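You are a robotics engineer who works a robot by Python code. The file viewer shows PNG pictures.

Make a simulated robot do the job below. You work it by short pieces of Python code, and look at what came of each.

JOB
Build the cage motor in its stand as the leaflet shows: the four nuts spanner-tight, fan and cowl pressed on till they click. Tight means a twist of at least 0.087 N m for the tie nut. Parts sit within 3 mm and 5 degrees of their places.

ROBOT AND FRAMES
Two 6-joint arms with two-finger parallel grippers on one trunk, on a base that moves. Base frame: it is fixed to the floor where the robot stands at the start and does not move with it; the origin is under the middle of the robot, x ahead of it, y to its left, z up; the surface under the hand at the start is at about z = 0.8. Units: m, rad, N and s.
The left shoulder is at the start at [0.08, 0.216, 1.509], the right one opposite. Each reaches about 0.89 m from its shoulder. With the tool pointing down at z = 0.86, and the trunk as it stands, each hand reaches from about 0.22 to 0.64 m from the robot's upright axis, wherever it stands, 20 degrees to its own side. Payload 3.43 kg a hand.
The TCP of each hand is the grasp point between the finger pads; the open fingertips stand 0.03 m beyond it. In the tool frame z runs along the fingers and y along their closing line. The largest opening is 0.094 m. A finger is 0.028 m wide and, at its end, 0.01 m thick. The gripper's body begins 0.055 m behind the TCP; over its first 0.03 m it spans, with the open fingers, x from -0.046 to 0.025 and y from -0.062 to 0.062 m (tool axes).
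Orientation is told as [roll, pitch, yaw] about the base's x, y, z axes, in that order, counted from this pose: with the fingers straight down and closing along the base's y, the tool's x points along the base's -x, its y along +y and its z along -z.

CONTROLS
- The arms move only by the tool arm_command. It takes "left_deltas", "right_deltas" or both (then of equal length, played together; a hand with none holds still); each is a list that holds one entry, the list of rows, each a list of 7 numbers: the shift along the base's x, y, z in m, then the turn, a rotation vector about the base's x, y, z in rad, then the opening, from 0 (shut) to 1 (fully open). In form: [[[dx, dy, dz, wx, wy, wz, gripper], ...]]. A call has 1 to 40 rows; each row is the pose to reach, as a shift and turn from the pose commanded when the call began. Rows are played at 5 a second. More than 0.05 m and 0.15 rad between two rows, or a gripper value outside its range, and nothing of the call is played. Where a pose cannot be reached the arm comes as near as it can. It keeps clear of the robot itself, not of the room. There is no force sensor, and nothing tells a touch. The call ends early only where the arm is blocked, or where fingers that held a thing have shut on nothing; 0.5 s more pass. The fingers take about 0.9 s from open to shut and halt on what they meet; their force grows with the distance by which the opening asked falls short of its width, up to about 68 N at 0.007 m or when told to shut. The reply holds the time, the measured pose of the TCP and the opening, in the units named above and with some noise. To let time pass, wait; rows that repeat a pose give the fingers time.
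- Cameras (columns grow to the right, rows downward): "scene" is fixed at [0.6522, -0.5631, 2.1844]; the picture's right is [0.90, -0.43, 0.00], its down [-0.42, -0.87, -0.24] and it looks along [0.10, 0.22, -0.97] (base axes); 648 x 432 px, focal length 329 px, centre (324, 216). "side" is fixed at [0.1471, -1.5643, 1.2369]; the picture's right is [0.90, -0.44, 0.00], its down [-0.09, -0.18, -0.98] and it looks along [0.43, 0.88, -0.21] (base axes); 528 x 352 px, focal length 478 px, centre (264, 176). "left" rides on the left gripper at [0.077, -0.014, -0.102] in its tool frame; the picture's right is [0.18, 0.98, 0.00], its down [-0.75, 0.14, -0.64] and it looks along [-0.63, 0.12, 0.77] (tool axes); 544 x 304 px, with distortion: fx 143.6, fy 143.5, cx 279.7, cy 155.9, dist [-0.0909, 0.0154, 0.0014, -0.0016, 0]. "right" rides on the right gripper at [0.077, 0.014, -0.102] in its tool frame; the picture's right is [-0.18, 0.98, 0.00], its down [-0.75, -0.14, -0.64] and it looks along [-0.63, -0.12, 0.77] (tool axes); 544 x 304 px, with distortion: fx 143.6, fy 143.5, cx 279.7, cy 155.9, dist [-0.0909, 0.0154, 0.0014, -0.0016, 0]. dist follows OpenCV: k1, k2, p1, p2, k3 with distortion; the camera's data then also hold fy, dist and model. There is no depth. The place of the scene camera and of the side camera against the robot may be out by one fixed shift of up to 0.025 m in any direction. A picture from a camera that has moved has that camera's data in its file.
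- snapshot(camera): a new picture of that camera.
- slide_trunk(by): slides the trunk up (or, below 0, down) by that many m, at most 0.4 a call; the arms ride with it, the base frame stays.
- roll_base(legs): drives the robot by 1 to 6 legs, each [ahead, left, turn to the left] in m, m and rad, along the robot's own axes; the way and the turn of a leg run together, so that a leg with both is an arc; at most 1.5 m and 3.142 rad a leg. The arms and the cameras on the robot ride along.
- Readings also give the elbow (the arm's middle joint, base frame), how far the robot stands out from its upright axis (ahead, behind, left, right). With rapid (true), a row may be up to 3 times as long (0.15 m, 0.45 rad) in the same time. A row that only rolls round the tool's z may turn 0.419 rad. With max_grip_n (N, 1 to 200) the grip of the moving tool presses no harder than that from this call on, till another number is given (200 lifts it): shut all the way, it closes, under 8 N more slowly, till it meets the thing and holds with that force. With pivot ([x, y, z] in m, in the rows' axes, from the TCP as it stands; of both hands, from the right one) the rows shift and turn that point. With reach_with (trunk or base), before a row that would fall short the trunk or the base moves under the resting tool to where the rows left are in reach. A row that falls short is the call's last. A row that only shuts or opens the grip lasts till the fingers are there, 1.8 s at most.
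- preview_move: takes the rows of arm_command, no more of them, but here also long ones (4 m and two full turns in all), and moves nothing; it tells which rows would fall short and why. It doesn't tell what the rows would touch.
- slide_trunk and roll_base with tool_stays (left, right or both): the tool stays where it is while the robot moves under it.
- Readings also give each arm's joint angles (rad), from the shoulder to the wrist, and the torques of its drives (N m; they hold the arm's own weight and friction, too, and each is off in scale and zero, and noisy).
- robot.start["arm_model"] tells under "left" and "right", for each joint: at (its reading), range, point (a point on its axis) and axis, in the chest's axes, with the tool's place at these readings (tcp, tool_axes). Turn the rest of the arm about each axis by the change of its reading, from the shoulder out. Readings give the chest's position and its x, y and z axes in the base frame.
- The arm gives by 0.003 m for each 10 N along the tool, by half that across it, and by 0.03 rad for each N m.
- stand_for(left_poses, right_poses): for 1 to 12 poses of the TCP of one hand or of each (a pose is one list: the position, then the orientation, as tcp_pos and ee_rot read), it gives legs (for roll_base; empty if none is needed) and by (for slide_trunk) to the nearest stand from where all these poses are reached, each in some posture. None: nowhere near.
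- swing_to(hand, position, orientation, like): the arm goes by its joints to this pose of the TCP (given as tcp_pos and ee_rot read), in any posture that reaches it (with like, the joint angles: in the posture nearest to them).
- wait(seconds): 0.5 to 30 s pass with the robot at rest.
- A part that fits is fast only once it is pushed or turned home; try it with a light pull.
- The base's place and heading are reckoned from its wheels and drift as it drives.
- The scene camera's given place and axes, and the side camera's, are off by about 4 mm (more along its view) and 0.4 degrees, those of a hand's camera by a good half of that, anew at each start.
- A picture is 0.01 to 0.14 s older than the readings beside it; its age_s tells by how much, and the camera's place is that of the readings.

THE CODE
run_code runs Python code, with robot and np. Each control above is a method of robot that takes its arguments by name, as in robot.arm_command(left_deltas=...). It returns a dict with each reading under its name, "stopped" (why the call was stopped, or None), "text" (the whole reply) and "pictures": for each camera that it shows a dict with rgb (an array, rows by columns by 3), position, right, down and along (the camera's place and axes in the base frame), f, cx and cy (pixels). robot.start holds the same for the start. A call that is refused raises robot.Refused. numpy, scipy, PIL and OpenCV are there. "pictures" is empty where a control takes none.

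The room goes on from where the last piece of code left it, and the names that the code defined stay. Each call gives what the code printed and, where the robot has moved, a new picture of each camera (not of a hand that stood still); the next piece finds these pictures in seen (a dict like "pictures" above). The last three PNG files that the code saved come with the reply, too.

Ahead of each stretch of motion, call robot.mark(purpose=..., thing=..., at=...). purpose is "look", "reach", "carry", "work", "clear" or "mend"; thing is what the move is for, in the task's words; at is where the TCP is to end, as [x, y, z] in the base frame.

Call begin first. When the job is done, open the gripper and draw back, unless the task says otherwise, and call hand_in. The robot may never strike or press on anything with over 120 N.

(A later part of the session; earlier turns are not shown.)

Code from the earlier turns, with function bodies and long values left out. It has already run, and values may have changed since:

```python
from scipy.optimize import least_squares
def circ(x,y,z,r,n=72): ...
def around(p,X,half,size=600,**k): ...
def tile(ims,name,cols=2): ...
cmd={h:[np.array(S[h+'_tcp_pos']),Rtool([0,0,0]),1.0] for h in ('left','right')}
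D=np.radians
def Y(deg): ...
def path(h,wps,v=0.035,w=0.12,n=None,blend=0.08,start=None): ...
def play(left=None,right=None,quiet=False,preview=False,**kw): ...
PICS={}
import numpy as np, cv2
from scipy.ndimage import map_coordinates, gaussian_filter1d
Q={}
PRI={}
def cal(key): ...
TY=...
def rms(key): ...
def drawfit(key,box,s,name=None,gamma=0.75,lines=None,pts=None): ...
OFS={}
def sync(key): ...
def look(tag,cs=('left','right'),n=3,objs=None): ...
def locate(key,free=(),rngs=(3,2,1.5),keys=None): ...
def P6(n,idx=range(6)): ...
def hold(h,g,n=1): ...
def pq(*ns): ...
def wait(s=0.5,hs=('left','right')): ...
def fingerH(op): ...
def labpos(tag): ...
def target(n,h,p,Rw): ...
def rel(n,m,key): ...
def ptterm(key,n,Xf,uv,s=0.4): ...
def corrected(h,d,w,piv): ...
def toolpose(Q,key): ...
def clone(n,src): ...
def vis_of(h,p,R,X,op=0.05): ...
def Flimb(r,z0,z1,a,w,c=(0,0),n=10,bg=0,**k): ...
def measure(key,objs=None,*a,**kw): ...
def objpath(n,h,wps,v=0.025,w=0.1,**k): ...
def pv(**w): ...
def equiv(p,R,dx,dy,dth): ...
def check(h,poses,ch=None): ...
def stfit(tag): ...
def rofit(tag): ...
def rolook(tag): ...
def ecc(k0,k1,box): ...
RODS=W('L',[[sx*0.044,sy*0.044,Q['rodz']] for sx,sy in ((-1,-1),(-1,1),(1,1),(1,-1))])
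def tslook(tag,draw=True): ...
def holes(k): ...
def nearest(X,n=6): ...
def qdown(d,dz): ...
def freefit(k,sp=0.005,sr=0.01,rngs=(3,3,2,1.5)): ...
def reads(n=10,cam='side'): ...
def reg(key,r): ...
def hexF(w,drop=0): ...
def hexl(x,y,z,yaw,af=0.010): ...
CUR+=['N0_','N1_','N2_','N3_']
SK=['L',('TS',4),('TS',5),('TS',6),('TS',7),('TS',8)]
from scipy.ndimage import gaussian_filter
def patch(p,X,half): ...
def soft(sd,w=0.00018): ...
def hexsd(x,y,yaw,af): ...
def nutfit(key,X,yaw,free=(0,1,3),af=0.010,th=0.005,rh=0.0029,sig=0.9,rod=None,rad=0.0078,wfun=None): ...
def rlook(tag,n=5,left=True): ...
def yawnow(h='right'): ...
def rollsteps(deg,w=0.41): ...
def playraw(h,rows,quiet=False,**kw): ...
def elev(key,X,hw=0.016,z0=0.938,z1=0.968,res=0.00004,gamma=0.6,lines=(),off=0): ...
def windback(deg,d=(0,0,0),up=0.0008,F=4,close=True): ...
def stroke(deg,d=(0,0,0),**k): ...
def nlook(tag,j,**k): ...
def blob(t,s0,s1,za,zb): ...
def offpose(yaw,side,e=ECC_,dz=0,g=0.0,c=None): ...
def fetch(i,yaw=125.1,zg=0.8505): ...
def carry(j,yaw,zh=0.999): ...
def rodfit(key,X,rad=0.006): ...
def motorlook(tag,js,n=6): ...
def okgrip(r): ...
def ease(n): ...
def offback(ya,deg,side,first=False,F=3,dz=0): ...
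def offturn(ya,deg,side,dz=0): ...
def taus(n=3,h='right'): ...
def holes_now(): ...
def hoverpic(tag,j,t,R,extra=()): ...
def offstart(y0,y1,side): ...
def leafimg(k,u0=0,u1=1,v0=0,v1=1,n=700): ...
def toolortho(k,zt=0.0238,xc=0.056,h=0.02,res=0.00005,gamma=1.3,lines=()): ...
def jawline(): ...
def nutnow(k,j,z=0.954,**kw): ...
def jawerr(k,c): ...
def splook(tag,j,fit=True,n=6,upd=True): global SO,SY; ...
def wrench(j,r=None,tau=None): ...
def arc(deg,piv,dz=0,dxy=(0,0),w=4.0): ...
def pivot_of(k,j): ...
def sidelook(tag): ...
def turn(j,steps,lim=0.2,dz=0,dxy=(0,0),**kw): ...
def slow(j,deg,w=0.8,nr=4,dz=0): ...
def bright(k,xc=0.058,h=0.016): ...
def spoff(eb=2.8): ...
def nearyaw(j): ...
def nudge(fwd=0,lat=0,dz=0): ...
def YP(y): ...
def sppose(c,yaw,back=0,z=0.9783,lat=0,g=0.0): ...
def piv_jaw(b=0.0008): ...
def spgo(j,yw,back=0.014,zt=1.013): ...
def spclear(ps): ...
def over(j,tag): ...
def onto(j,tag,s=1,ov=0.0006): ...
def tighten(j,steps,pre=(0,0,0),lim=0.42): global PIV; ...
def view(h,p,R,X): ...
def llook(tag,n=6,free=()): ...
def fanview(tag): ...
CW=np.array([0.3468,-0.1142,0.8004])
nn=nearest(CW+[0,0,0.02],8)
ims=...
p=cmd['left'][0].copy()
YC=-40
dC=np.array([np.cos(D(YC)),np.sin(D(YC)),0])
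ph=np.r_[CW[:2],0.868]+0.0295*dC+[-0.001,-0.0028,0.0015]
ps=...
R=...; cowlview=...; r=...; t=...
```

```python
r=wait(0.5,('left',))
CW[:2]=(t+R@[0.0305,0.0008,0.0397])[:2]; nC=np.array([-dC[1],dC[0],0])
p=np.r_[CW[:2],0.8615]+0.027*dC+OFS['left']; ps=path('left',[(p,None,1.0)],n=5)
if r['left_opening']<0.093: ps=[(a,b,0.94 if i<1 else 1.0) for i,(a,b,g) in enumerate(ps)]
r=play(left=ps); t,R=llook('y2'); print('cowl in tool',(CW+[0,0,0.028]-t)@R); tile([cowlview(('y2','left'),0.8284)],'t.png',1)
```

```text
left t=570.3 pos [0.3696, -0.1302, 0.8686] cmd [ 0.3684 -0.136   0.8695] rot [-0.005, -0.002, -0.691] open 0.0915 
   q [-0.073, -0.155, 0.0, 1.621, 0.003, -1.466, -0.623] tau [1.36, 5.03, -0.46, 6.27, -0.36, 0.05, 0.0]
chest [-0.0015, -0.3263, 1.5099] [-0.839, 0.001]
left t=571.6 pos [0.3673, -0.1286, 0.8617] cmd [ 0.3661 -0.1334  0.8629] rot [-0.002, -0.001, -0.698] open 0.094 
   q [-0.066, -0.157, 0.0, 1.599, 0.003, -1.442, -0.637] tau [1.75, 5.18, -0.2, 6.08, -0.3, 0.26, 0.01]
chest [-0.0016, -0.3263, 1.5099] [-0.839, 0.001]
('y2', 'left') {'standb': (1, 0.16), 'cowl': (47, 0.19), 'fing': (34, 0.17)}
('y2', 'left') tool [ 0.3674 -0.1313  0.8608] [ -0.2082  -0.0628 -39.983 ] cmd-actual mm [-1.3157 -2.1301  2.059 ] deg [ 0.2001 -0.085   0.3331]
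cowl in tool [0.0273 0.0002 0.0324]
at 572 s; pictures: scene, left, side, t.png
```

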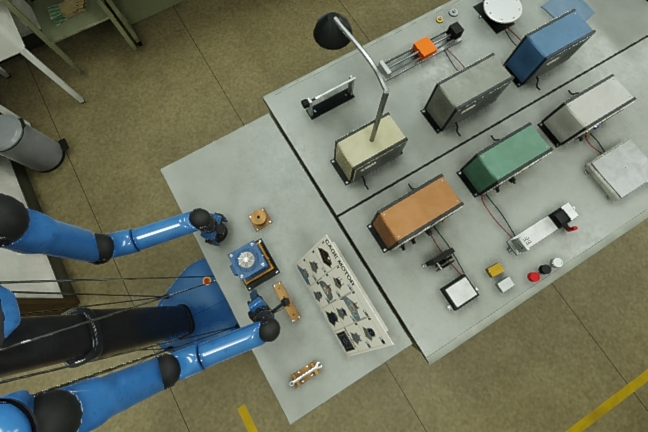

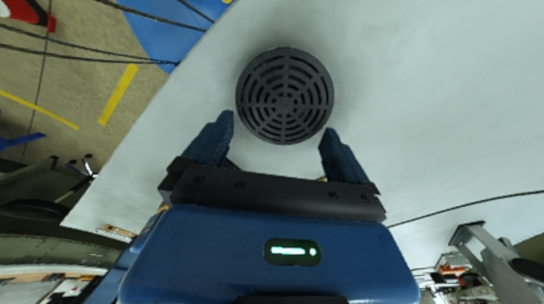

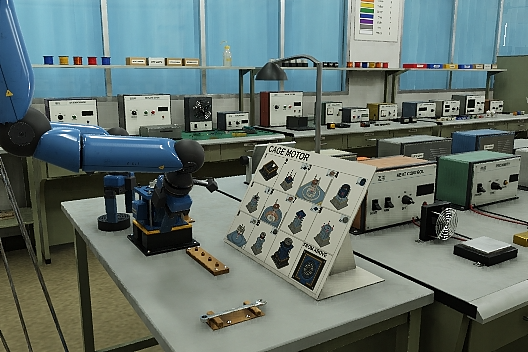

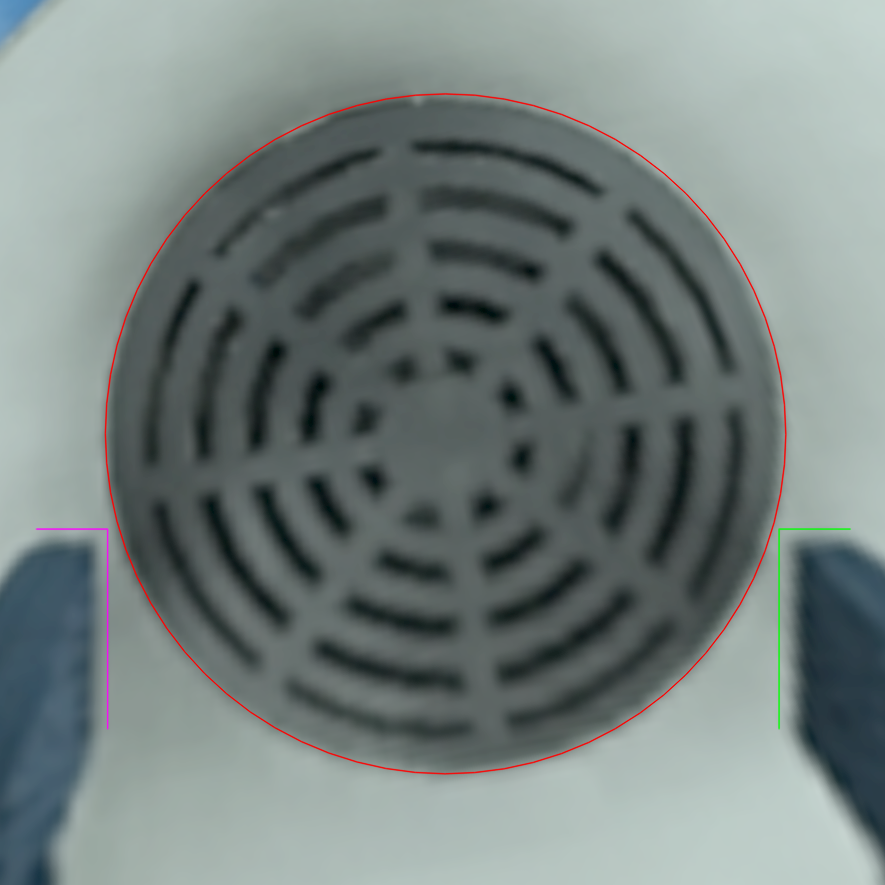

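```python
p0=cmd['left'][0]; p=p0+[0,0,-0.0215]-0.0048*dC
r=play(left=path('left',[(p0+[0,0,-0.008],None,None),(p,None,None)],v=0.005,blend=0))
t,R=llook('y3'); print('cowl in tool',(CW+[0,0,0.028]-t)@R); tile([cowlview(('y3','left'),0.8284)],'t.png',1)
```

```text
left t=573.2 pos [0.3635, -0.1247, 0.8397] cmd [ 0.3624 -0.1303  0.8414] rot [-0.002, -0.001, -0.698] open 0.094 
   q [-0.056, -0.154, 0.0, 1.527, 0.003, -1.375, -0.646] tau [1.26, 4.64, -0.74, 5.99, -0.22, 0.08, 0.02]
chest [-0.0015, -0.3263, 1.5099] [-0.839, 0.001]
('y3', 'left') {'cowl': (36, 0.13), 'fing': (11, 0.1)}
('y3', 'left') tool [ 0.3632 -0.128   0.8399] [ -0.1516  -0.1167 -39.981 ] cmd-actual mm [-0.855  -2.3842  1.4385] deg [ 0.1912 -0.0074  0.3311]
cowl in tool [0.022  0.0003 0.0115]
at 573 s; pictures: scene, left, side, t.png
```

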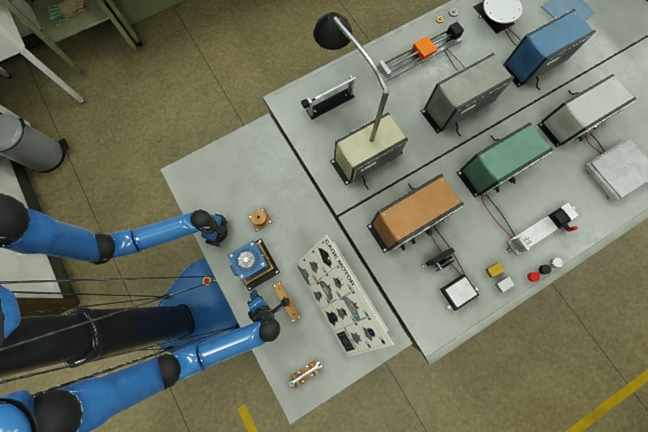

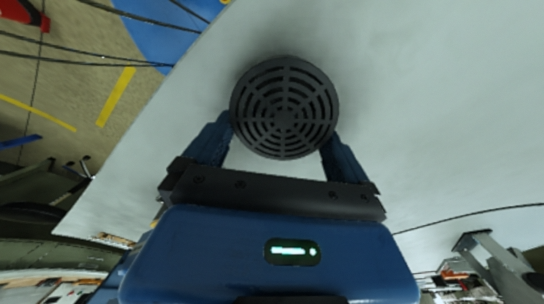

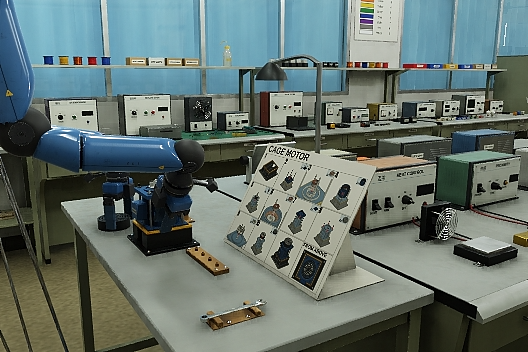

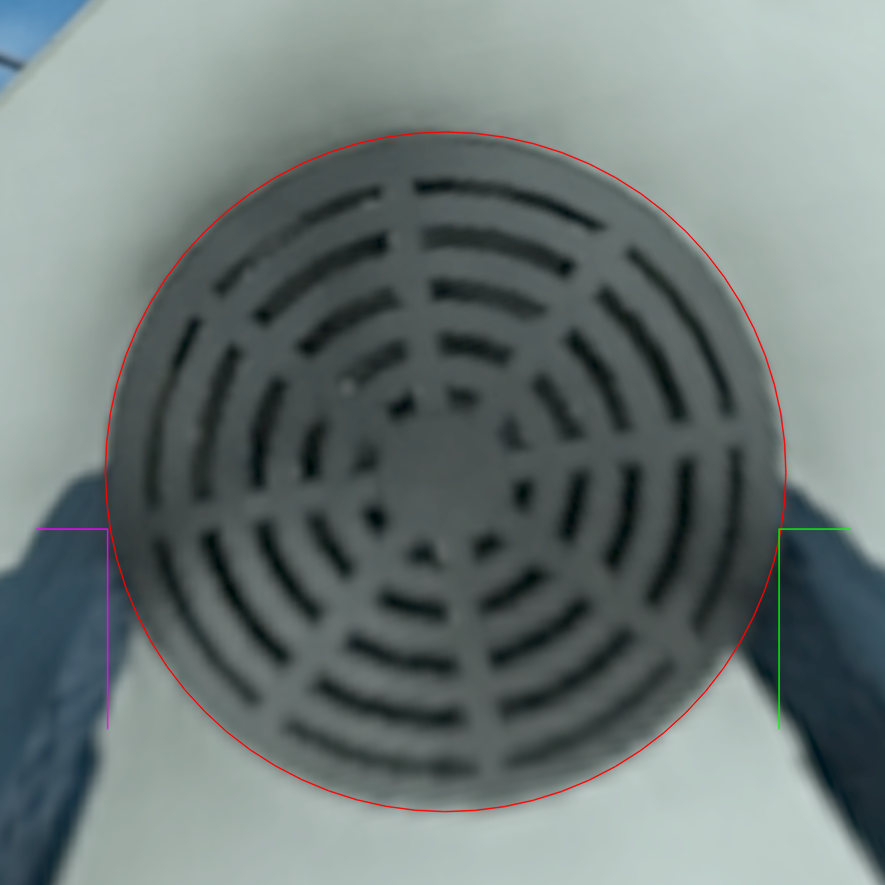

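```python
r=play(left=hold('left',0.0,1),max_grip_n=30)
if 'cowl' in CUR: CUR.remove('cowl')
def cowlfit(k,c0,zt=0.0115):
    res=0.0001; h=0.056; im=toolortho(k,zt=zt,xc=c0[0],h=h,res=res,gamma=1.0).astype(np.float32).mean(2); im=gaussian_filter(im,2); P_=[]
    for a in D(np.r_[-84:85:3,146:215:3]):
        rr=np.arange(0.0440,0.0505,0.00005); x=c0[0]+rr*np.cos(a); y=c0[1]+rr*np.sin(a)
        v=cv2.remap(im,((y+h)/res).astype(np.float32)[None],((c0[0]+h-x)/res).astype(np.float32)[None],cv2.INTER_LINEAR)[0]; g=gaussian_filter1d(v,5,order=1); i=g.argmax(); P_.append((x[i],y[i]))
    P_=np.array(P_); s=least_squares(lambda v:(np.hypot(*(P_-v[:2]).T)-v[2])*1e3,[c0[0],c0[1],0.047],loss='cauchy',f_scale=0.2); print(k,'cowl in tool mm',s.x*1000,'mad',np.median(abs(s.fun)).round(2)); return s.x
cowlfit(('y3','left'),[0.022,0.0003])
t,R=llook('y4'); CT=cowlfit(('y4','left'),[0.022,0.0003])
r=wait(1.0,('left',)); t,R=llook('y4b'); CT=cowlfit(('y4b','left'),CT)
```

```text
left t=573.9 pos [0.3637, -0.1246, 0.8394] cmd [ 0.3624 -0.1303  0.8414] rot [-0.004, -0.001, -0.695] open 0.092 
   q [-0.056, -0.152, 0.0, 1.525, 0.003, -1.374, -0.646] tau [0.69, 5.06, -0.04, 5.17, -0.4, 0.29, 0.16]
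chest [-0.0016, -0.3263, 1.51] [-0.839, 0.001]
('y3', 'left') cowl in tool mm [21.716   0.0252 47.3036] mad 0.11
('y4', 'left') {'fing': (21, 0.42)}
('y4', 'left') tool [ 0.363  -0.1276  0.8399] [ -0.1957  -0.1007 -39.8963] cmd-actual mm [-0.6417 -2.7886  1.4627] deg [ 0.2148 -0.0478  0.2464]
('y4', 'left') cowl in tool mm [21.5617 -0.0394 47.3736] mad 0.11
left t=574.9 pos [0.3638, -0.1246, 0.8394] cmd [ 0.3624 -0.1303  0.8414] rot [-0.002, 0.0, -0.699] open 0.092 
   q [-0.056, -0.152, 0.0, 1.525, 0.003, -1.374, -0.646] tau [1.36, 4.43, -0.61, 5.9, -0.25, 0.31, -0.03]
chest [-0.0017, -0.3263, 1.5099] [-0.839, 0.001]
('y4b', 'left') {'fing': (21, 0.41)}
('y4b', 'left') tool [ 0.3631 -0.1276  0.8399] [ -0.1499  -0.0807 -39.9958] cmd-actual mm [-0.7139 -2.7669  1.473 ] deg [ 0.1668 -0.034   0.3459]
('y4b', 'left') cowl in tool mm [21.5377 -0.0291 47.4012] mad 0.11
at 575 s; pictures: scene, side
```

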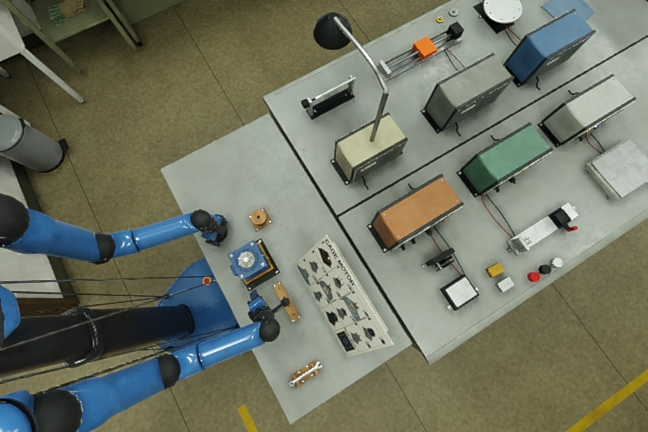

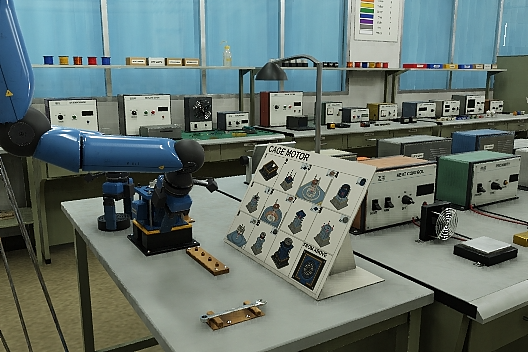

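```python
c=np.array([Q['TS0'],Q['TS1']]); OL=np.array([-0.0008,-0.0032,0.0015]); p=np.r_[c,0.9975]+0.0215*dC+OL; p0=cmd['left'][0]
ps=path('left',[(p0+[0.002,0,0.03],None,None),(np.array([0.395,-0.14,0.965]),None,None),(np.array([0.432,-0.19,1.02]),None,None),(np.r_[p[:2]+[-0.001,0.006],1.028],None,None),(p+[0,0,0.012],None,None),(p,None,None)],v=0.016,blend=0.04)
for a,b,g in ps:
    cc=a-OL-0.0215*dC; print('%.3f gap to axis, %.3f to rod1, bottom %.4f'%(np.linalg.norm(cc[:2]-c),np.linalg.norm(cc[:2]-RODS[1,:2]),cc[2]-0.0395))
ok=check('left',ps)
```

```text
0.221 gap to axis, 0.166 to rod1, bottom 0.8058
0.221 gap to axis, 0.165 to rod1, bottom 0.8175
0.219 gap to axis, 0.164 to rod1, bottom 0.8329
0.216 gap to axis, 0.162 to rod1, bottom 0.8477
0.213 gap to axis, 0.159 to rod1, bottom 0.8625
0.210 gap to axis, 0.157 to rod1, bottom 0.8773
0.206 gap to axis, 0.154 to rod1, bottom 0.8921
0.203 gap to axis, 0.152 to rod1, bottom 0.9068
0.199 gap to axis, 0.149 to rod1, bottom 0.9211
0.190 gap to axis, 0.141 to rod1, bottom 0.9327
0.179 gap to axis, 0.131 to rod1, bottom 0.9430
0.168 gap to axis, 0.122 to rod1, bottom 0.9534
0.158 gap to axis, 0.113 to rod1, bottom 0.9637
0.147 gap to axis, 0.104 to rod1, bottom 0.9737
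0.133 gap to axis, 0.093 to rod1, bottom 0.9792
0.118 gap to axis, 0.079 to rod1, bottom 0.9804
0.102 gap to axis, 0.066 to rod1, bottom 0.9813
0.087 gap to axis, 0.054 to rod1, bottom 0.9822
0.071 gap to axis, 0.045 to rod1, bottom 0.9832
0.056 gap to axis, 0.039 to rod1, bottom 0.9841
0.040 gap to axis, 0.040 to rod1, bottom 0.9850
0.024 gap to axis, 0.046 to rod1, bottom 0.9859
0.010 gap to axis, 0.055 to rod1, bottom 0.9850
0.002 gap to axis, 0.061 to rod1, bottom 0.9747
0.000 gap to axis, 0.062 to rod1, bottom 0.9634
0.000 gap to axis, 0.063 to rod1, bottom 0.9580
left rows 26 max err 0.0 min margin 0.082 at 15 min elbow 1.55 last q [-0.5274  0.2384  0.      1.5651  0.0001 -1.8037 -0.1688]
at 575 s; pictures: none, as the robot has not moved
```

```python
robot.mark(purpose='carry',thing='cowl',at=[float(x) for x in p])
r=play(left=ps)
def cowllook(tag,dz=0):
    global CT
    look(tag,('left','right'),8); kl,kr=(tag,'left'),(tag,'right')
    for k in (kl,kr): PICS[k]['skip']=SK+['S','fing']
    for i in (0,1,5): PRI['TS'+str(i)]=(Q['TS'+str(i)],(.0004,.0004,0,0,0,.005)[i])
    locate(None,keys=[kl,kr],free=P6('TS',(0,1,5)),rngs=(3,2,1.5)); pq('TS'); t,R=sync(kl); c=np.array([Q['TS0'],Q['TS1']]); cb=t+R@[CT[0],CT[1],0.0395]
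    print('cowl bottom %.4f'%cb[2],'off axis mm',(cb[:2]-c)*1000)
    rim=[circ(CT[0],CT[1],z,0.0473)@R.T+t for z in (0.0115,0.0395)]
    tile([elev(kr,c,hw=0.07,z0=0.93,z1=0.995,res=0.0001,gamma=0.6,lines=L) for L in ([],rim+[circ(*c,0.9535,0.04375),circ(*c,0.9494,0.04375)])],'a.png',1)
    tile([toolortho(kl,zt=0.0115,xc=0.03,h=0.075,res=0.0002,gamma=0.6,lines=[circ(CT[0],CT[1],0.0115,0.0473)]),drawfit(kl,(200,30,370,180),5)],'t.png',2); return t,R
t,R=cowllook('y5')
```

```text
left t=580.5 pos [0.4605, -0.3234, 0.9964] cmd [ 0.4597 -0.329   0.999 ] rot [-0.002, -0.002, -0.699] open 0.092 
   q [-0.513, 0.234, 0.0, 1.574, 0.003, -1.808, -0.188] tau [1.34, 11.84, -0.7, 6.58, -0.17, 0.22, 0.07]
chest [-0.0014, -0.3263, 1.5099] [-0.839, 0.001]
('y5', 'left') {'stand': (7, 0.67), 'standb': (8, 0.09), 'nb': (2, 0.18), 'rh': (21, 0.34), 'TS': (27, 0.21), 'fing': (8, 0.17)}
('y5', 'right') {'stand': (15, 0.42), 'standb': (21, 1.44), 'nb': (28, 0.2), 'rh': (2, 1.3), 'TS': (21, 0.33)}

 TS [ 0.4442 -0.3117  0.1309 -0.0012  0.0033  0.0846] yaw 4.85 +- [0.0001 0.0002 0.0003 0.004  0.0044 0.0016] 
('y5', 'left') tool [ 0.4607 -0.3265  0.9968] [ -0.2699  -0.1134 -39.9916] cmd-actual mm [-0.9442 -2.5285  2.2079] deg [ 0.2799 -0.0857  0.3419]
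cowl bottom 0.9573 off axis mm [-0.1036 -1.1309]
at 580 s; pictures: scene, left, side, a.png, t.png
```

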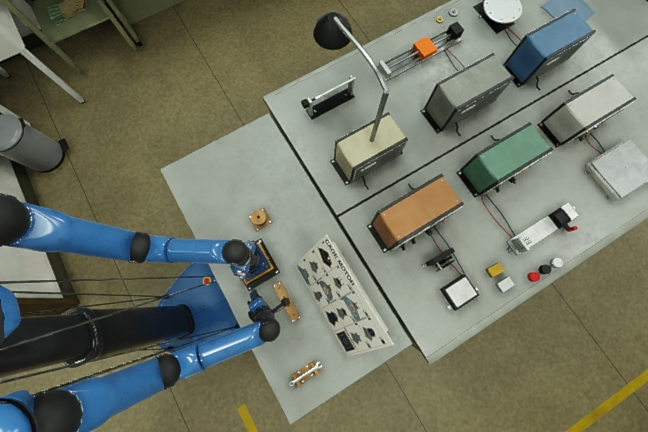

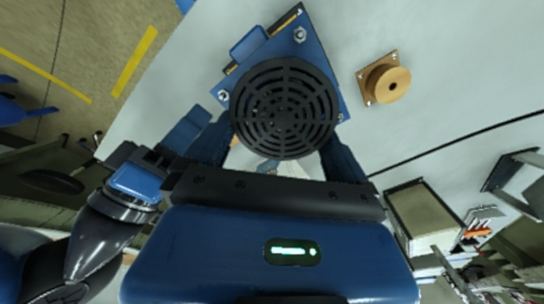

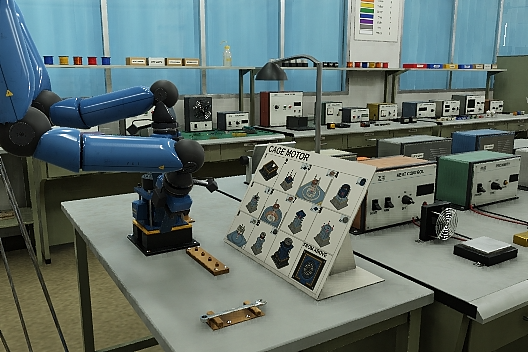

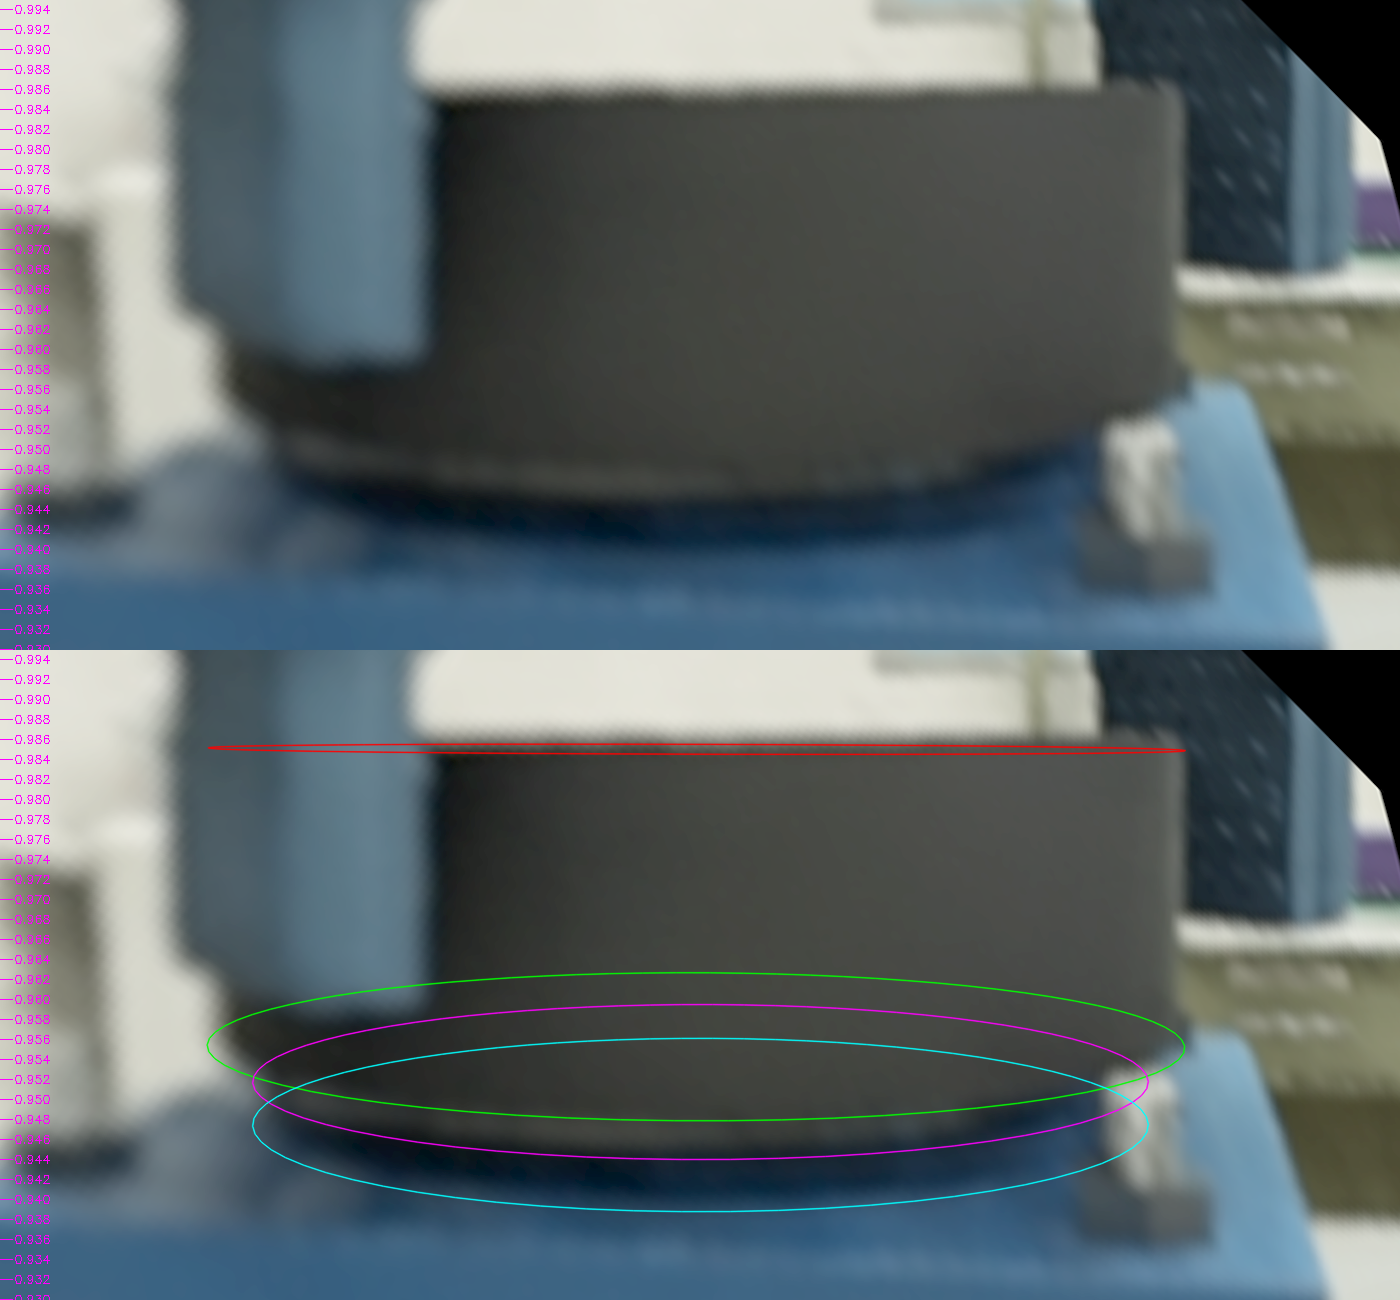

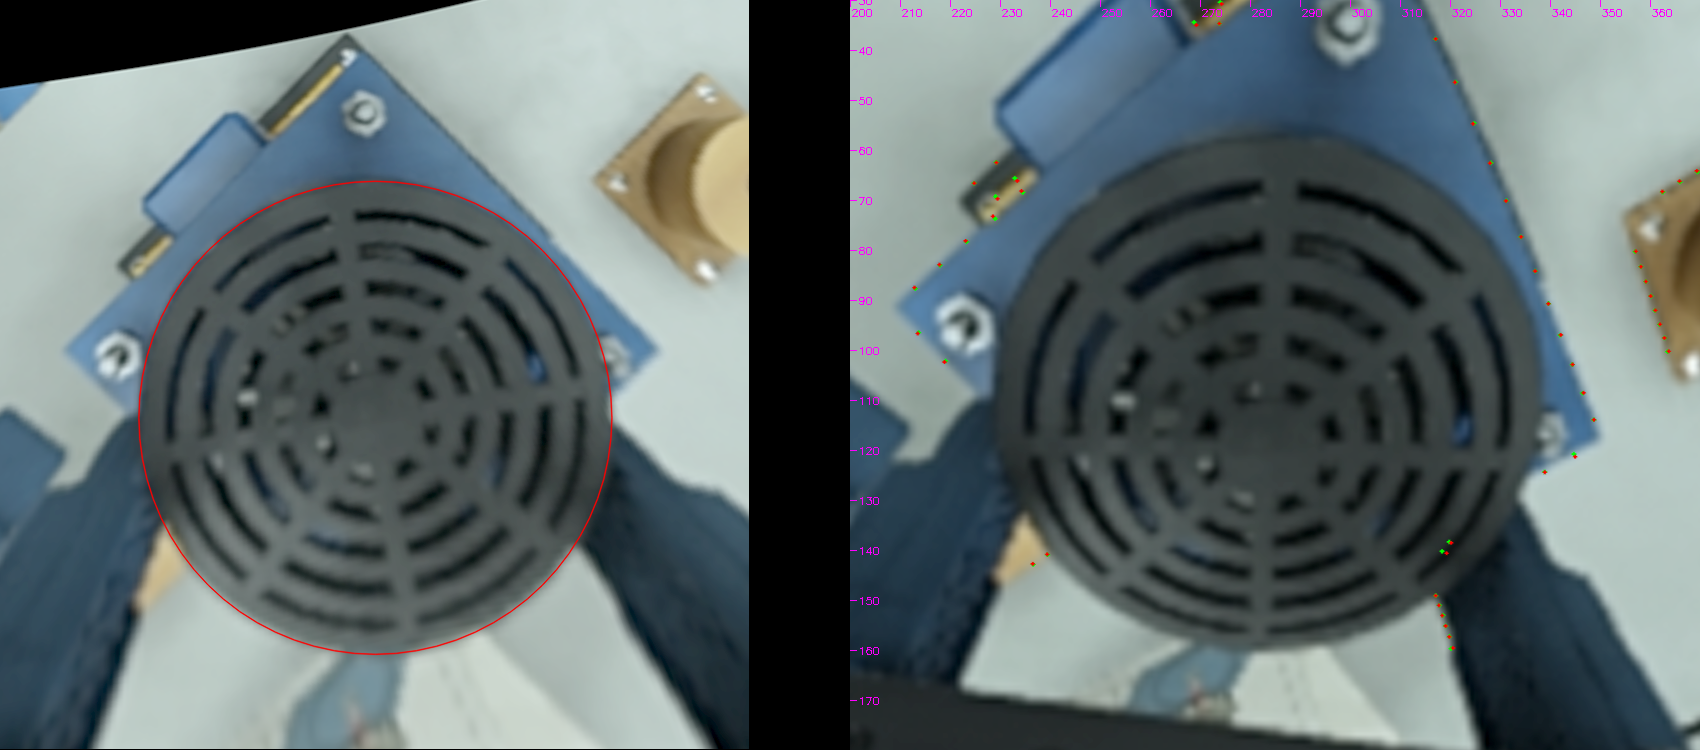

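```python
p=cmd['left'][0]+[-0.0001,0.0011,-0.0032]
r=play(left=path('left',[(p,None,None)],n=3)); t,R=cowllook('y6')
```

```text
left t=581.3 pos [0.4599, -0.3229, 0.9948] cmd [ 0.4596 -0.3279  0.9958] rot [-0.002, -0.002, -0.699] open 0.092 
   q [-0.51, 0.232, 0.0, 1.567, 0.003, -1.799, -0.19] tau [1.46, 12.41, -0.47, 6.09, -0.36, 0.22, 0.04]
chest [-0.0014, -0.3264, 1.5099] [-0.839, 0.001]
('y6', 'left') {'stand': (7, 0.92), 'standb': (8, 0.13), 'nb': (2, 0.22), 'rh': (20, 0.32), 'TS': (27, 0.19), 'fing': (7, 0.12)}
('y6', 'right') {'stand': (15, 0.2), 'standb': (21, 1.41), 'nb': (28, 0.17), 'rh': (2, 1.21), 'TS': (21, 0.3)}

 TS [ 0.444  -0.3116  0.1309 -0.0012  0.0033  0.0855] yaw 4.90 +- [0.0001 0.0002 0.0003 0.004  0.0044 0.0016] 
('y6', 'left') tool [ 0.4605 -0.3253  0.9933] [ -0.1783  -0.1584 -39.9963] cmd-actual mm [-0.8417 -2.676   2.4533] deg [0.2383 0.0075 0.3465]
cowl bottom 0.9538 off axis mm [-0.0517  0.0478]
at 581 s; pictures: scene, side, a.png, t.png
```

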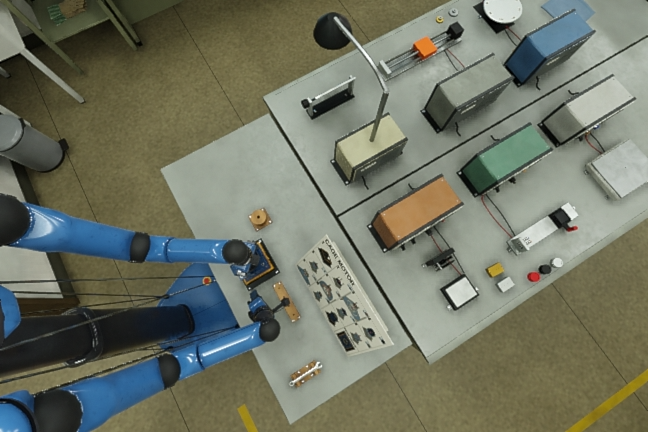

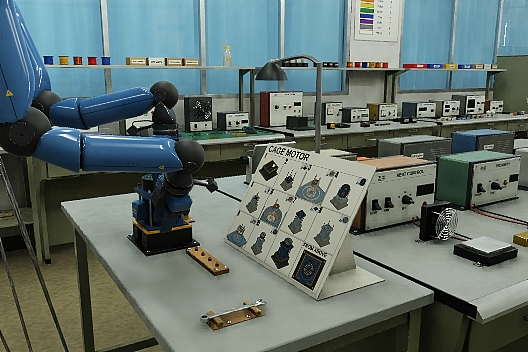

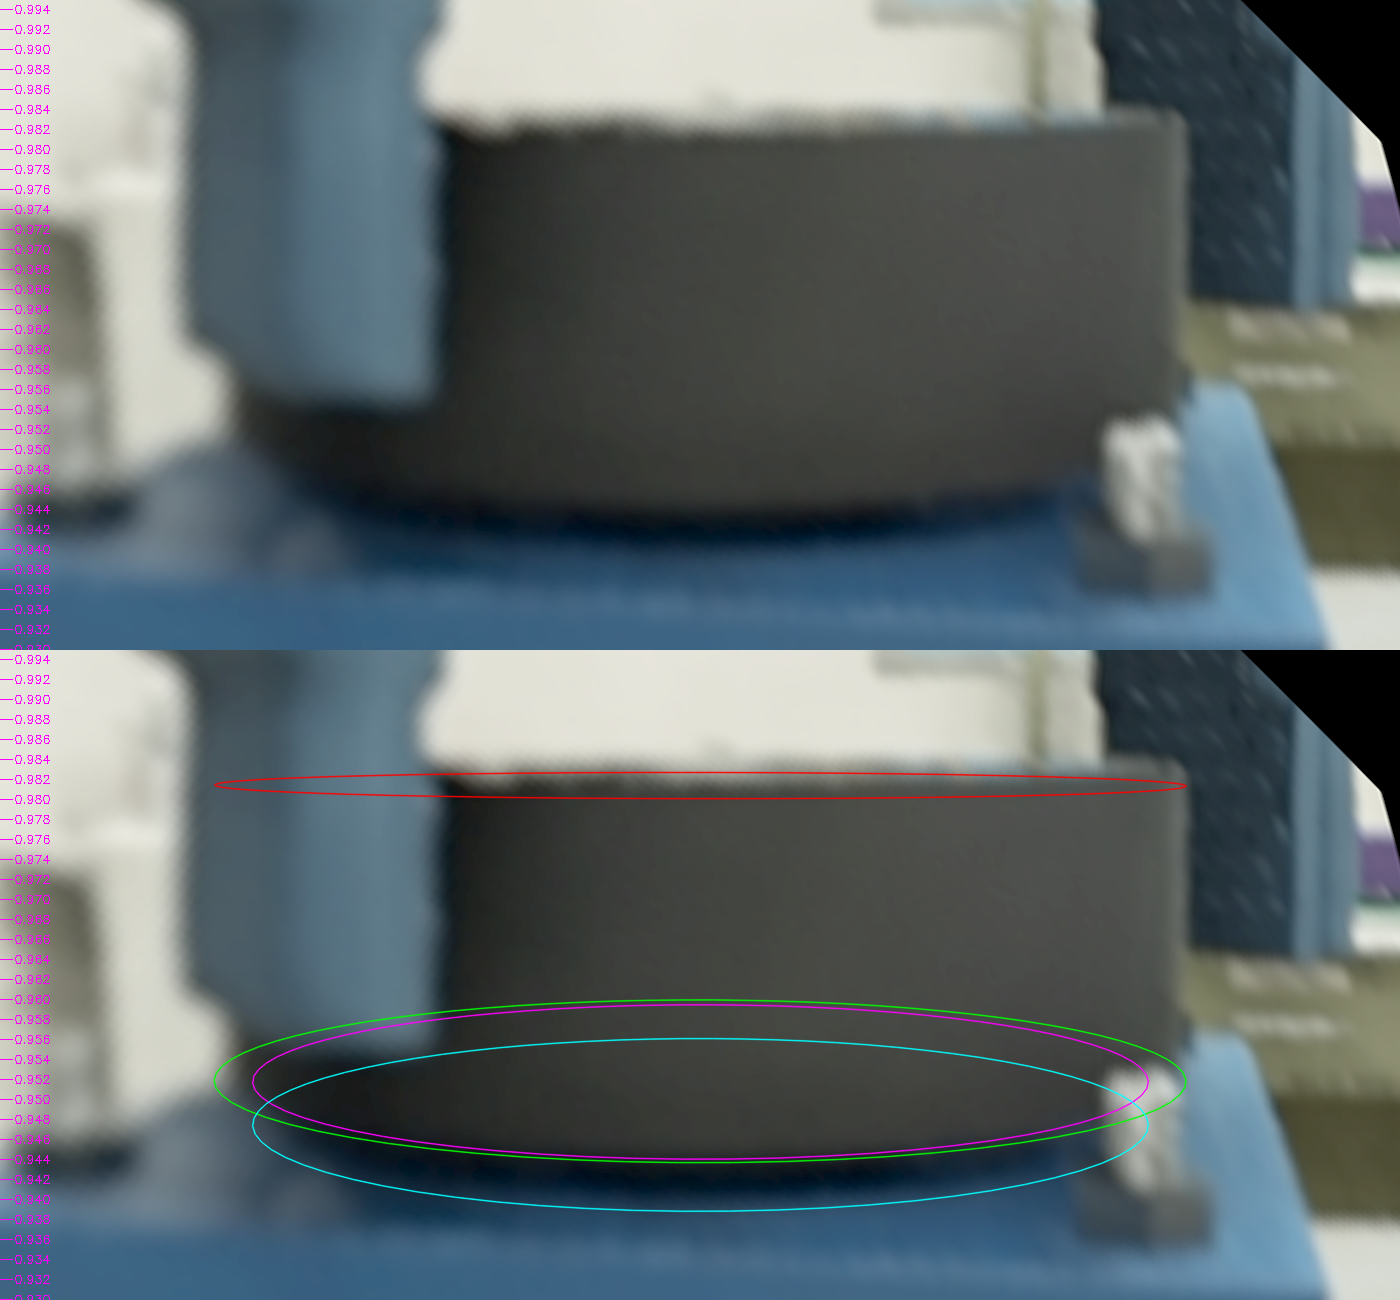

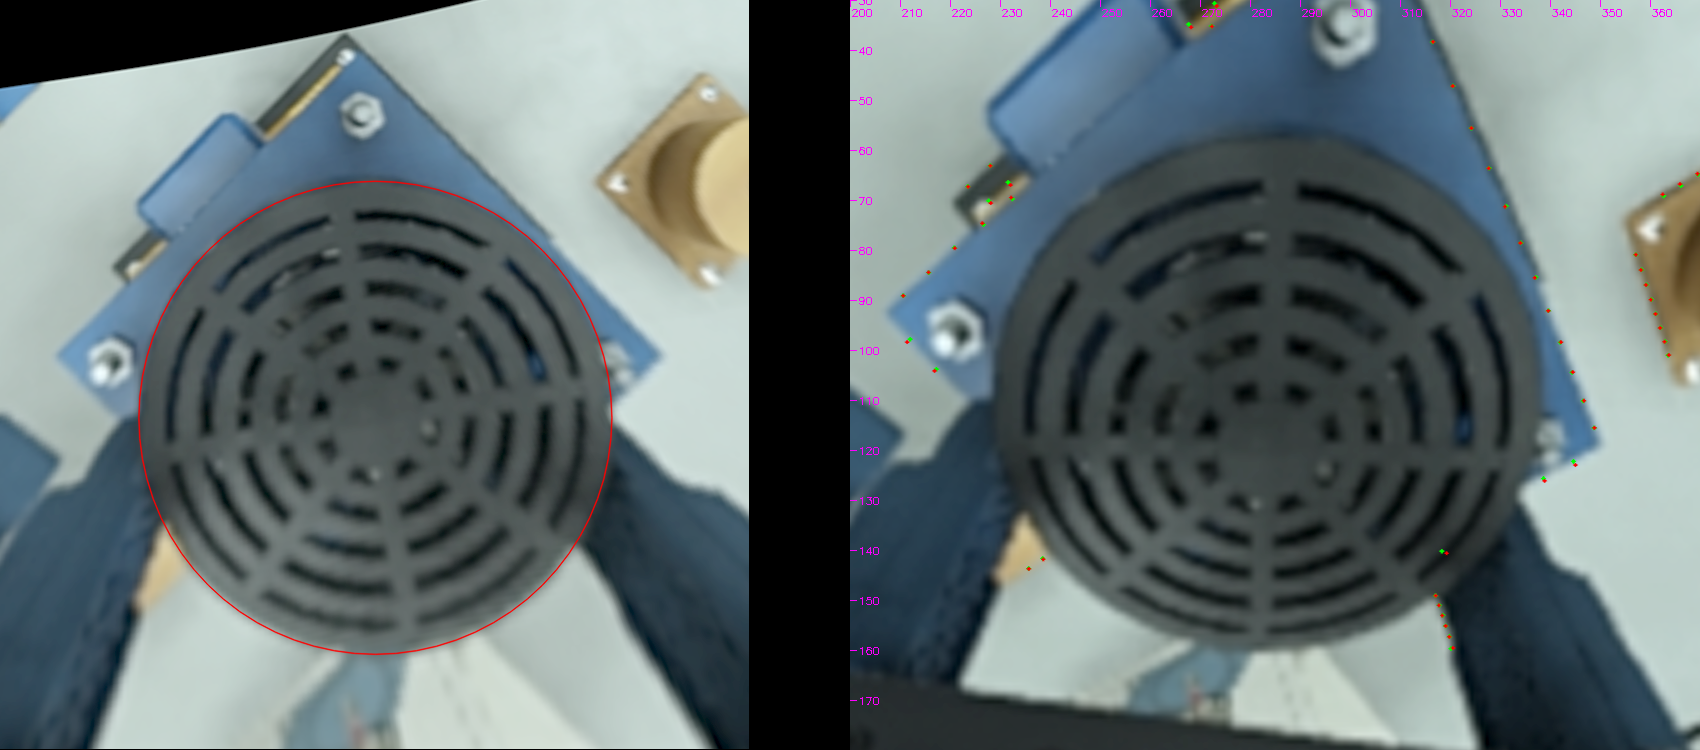

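```python
p=cmd['left'][0]+[-0.0002,0,-0.006]
robot.mark(purpose='work',thing='cowl',at=[float(x) for x in p])
r=play(left=path('left',[(p,None,None)],n=4)); t,R=cowllook('y7')
```

```text
left t=582.3 pos [0.4598, -0.3221, 0.9914] cmd [ 0.4594 -0.3279  0.9898] rot [-0.001, 0.0, -0.699] open 0.092 
   q [-0.511, 0.232, 0.0, 1.555, 0.002, -1.789, -0.19] tau [0.99, 11.26, -0.65, 5.18, -0.25, 0.34, 0.12]
chest [-0.0018, -0.3264, 1.51] [-0.839, 0.001]
('y7', 'left') {'stand': (7, 0.87), 'standb': (8, 0.15), 'nb': (2, 0.11), 'rh': (21, 0.33), 'TS': (26, 0.17), 'fing': (6, 0.1)}
('y7', 'right') {'stand': (15, 0.32), 'standb': (21, 1.35), 'nb': (28, 0.15), 'rh': (2, 1.01), 'TS': (18, 0.35)}

 TS [ 0.4441 -0.3118  0.1309 -0.0012  0.0033  0.0861] yaw 4.93 +- [0.0001 0.0002 0.0003 0.004  0.0044 0.0016] 
('y7', 'left') tool [ 0.4605 -0.3258  0.9903] [ -0.1779  -0.0307 -39.9914] cmd-actual mm [-1.0453 -2.1635 -0.5332] deg [ 0.1563 -0.0904  0.3415]
cowl bottom 0.9508 off axis mm [-0.2165 -0.2424]
at 582 s; pictures: scene, left, side, a.png, t.png
```

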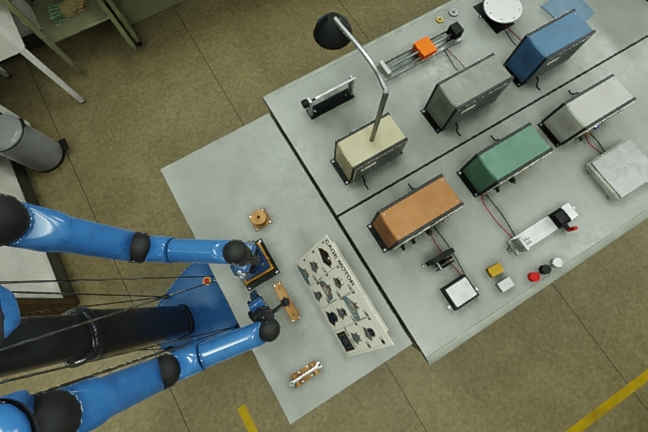

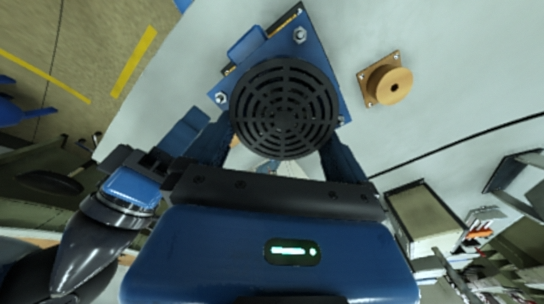

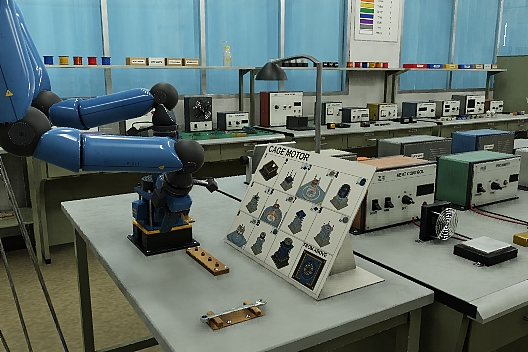

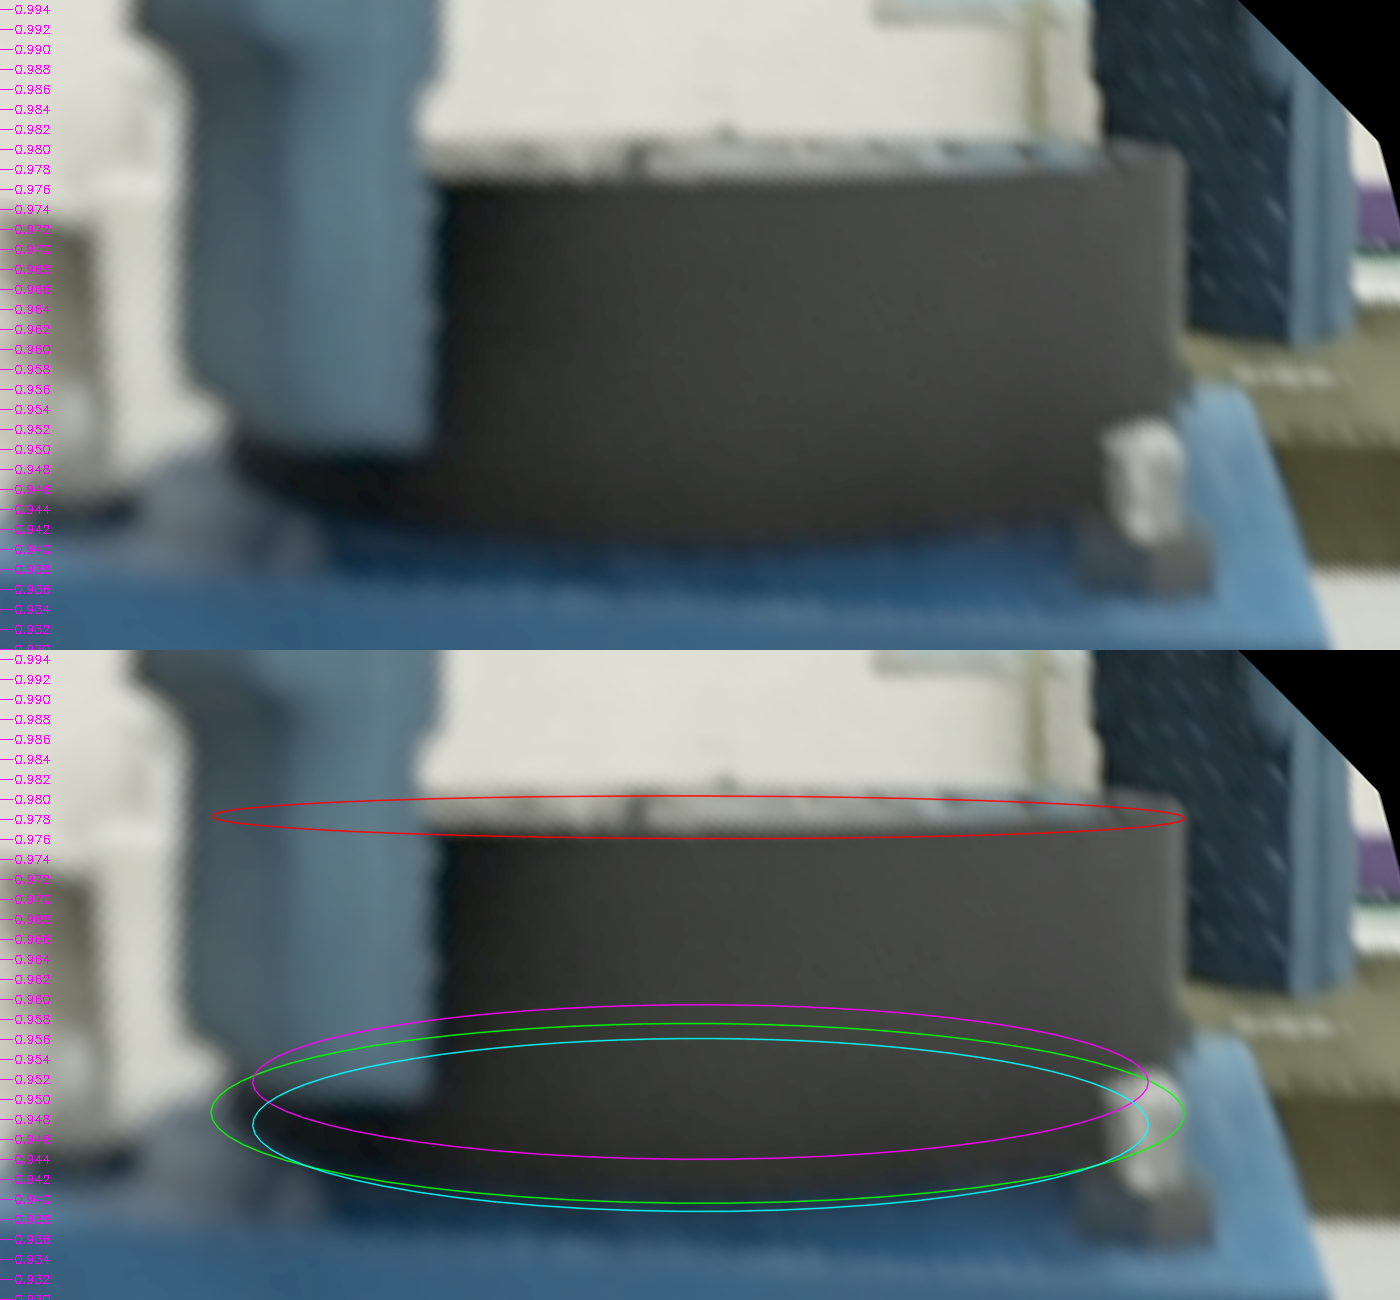

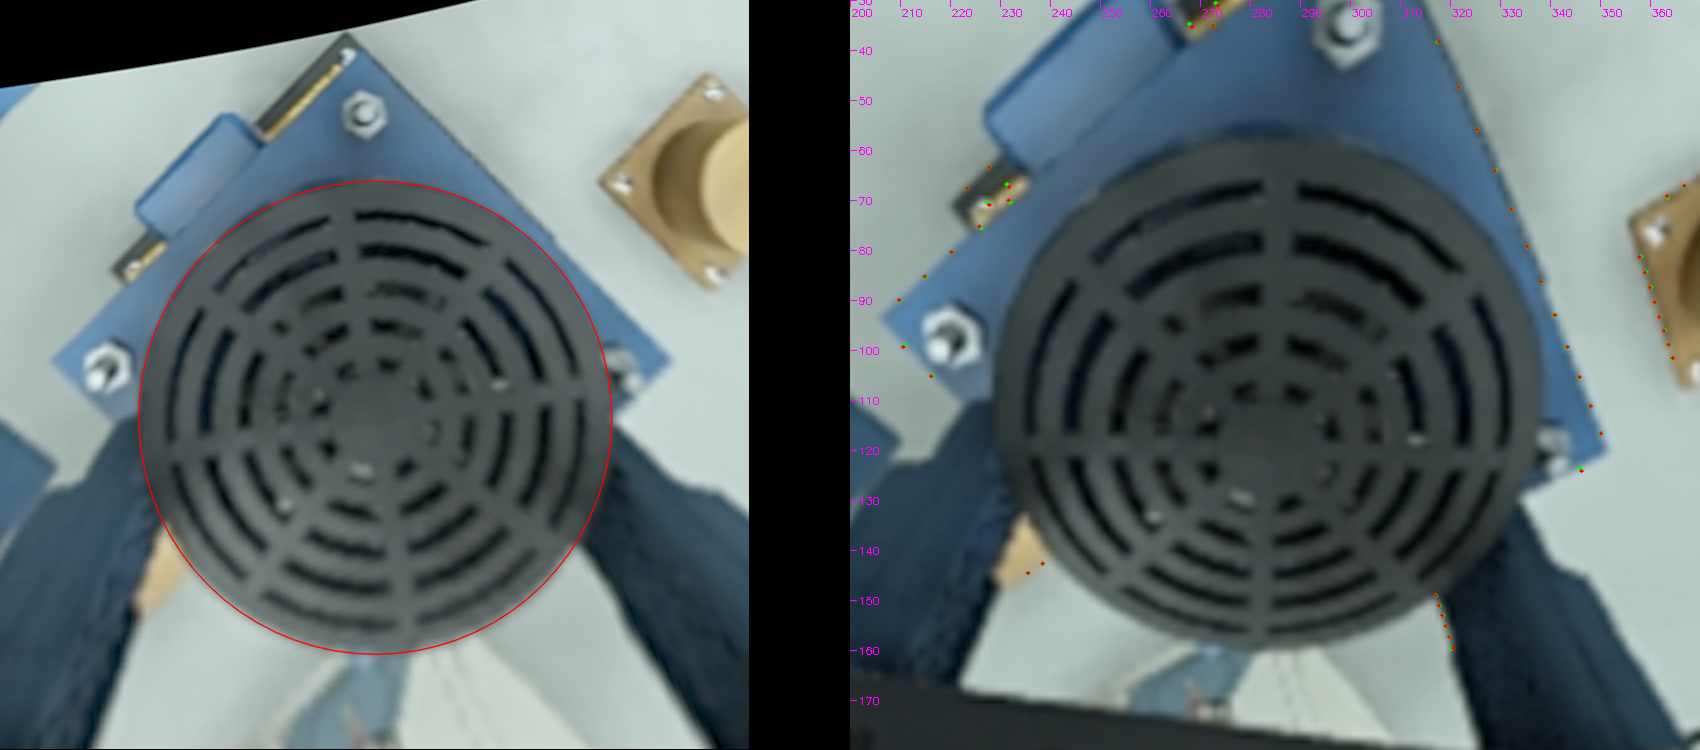

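```python
p=cmd['left'][0]+[0,0,-0.0155]
r=play(left=path('left',[(p,None,None)],n=9),max_grip_n=45); t,R=cowllook('y8')
```

```text
left t=584.2 pos [0.4623, -0.3237, 0.9891] cmd [ 0.4594 -0.3279  0.9743] rot [0.005, 0.006, -0.693] open 0.0921 
   q [-0.511, 0.244, 0.0, 1.529, -0.003, -1.78, -0.187] tau [0.05, 0.38, -0.55, -2.67, 0.35, 1.4, -0.07]
chest [-0.005, -0.3246, 1.5076] [-0.839, 0.001]
('y8', 'left') {'stand': (5, 1.39), 'standb': (8, 0.2), 'nb': (3, 0.77), 'rh': (21, 0.48), 'TS': (28, 0.14), 'fing': (6, 0.06)}
('y8', 'right') {'stand': (14, 0.33), 'standb': (20, 1.22), 'nb': (28, 0.2), 'rh': (2, 0.98), 'TS': (19, 0.24)}

 TS [ 0.4441 -0.3119  0.1309 -0.0012  0.0033  0.0857] yaw 4.91 +- [0.0001 0.0002 0.0003 0.004  0.0044 0.0015] 
('y8', 'left') tool [ 0.4614 -0.3259  0.9891] [  0.1107   0.2682 -39.6781] cmd-actual mm [ -1.9093  -2.0097 -14.7931] deg [-0.2564 -0.1358  0.0283]
cowl bottom 0.9497 off axis mm [ 0.5215 -0.0837]
at 584 s; pictures: scene, side, a.png, t.png
```

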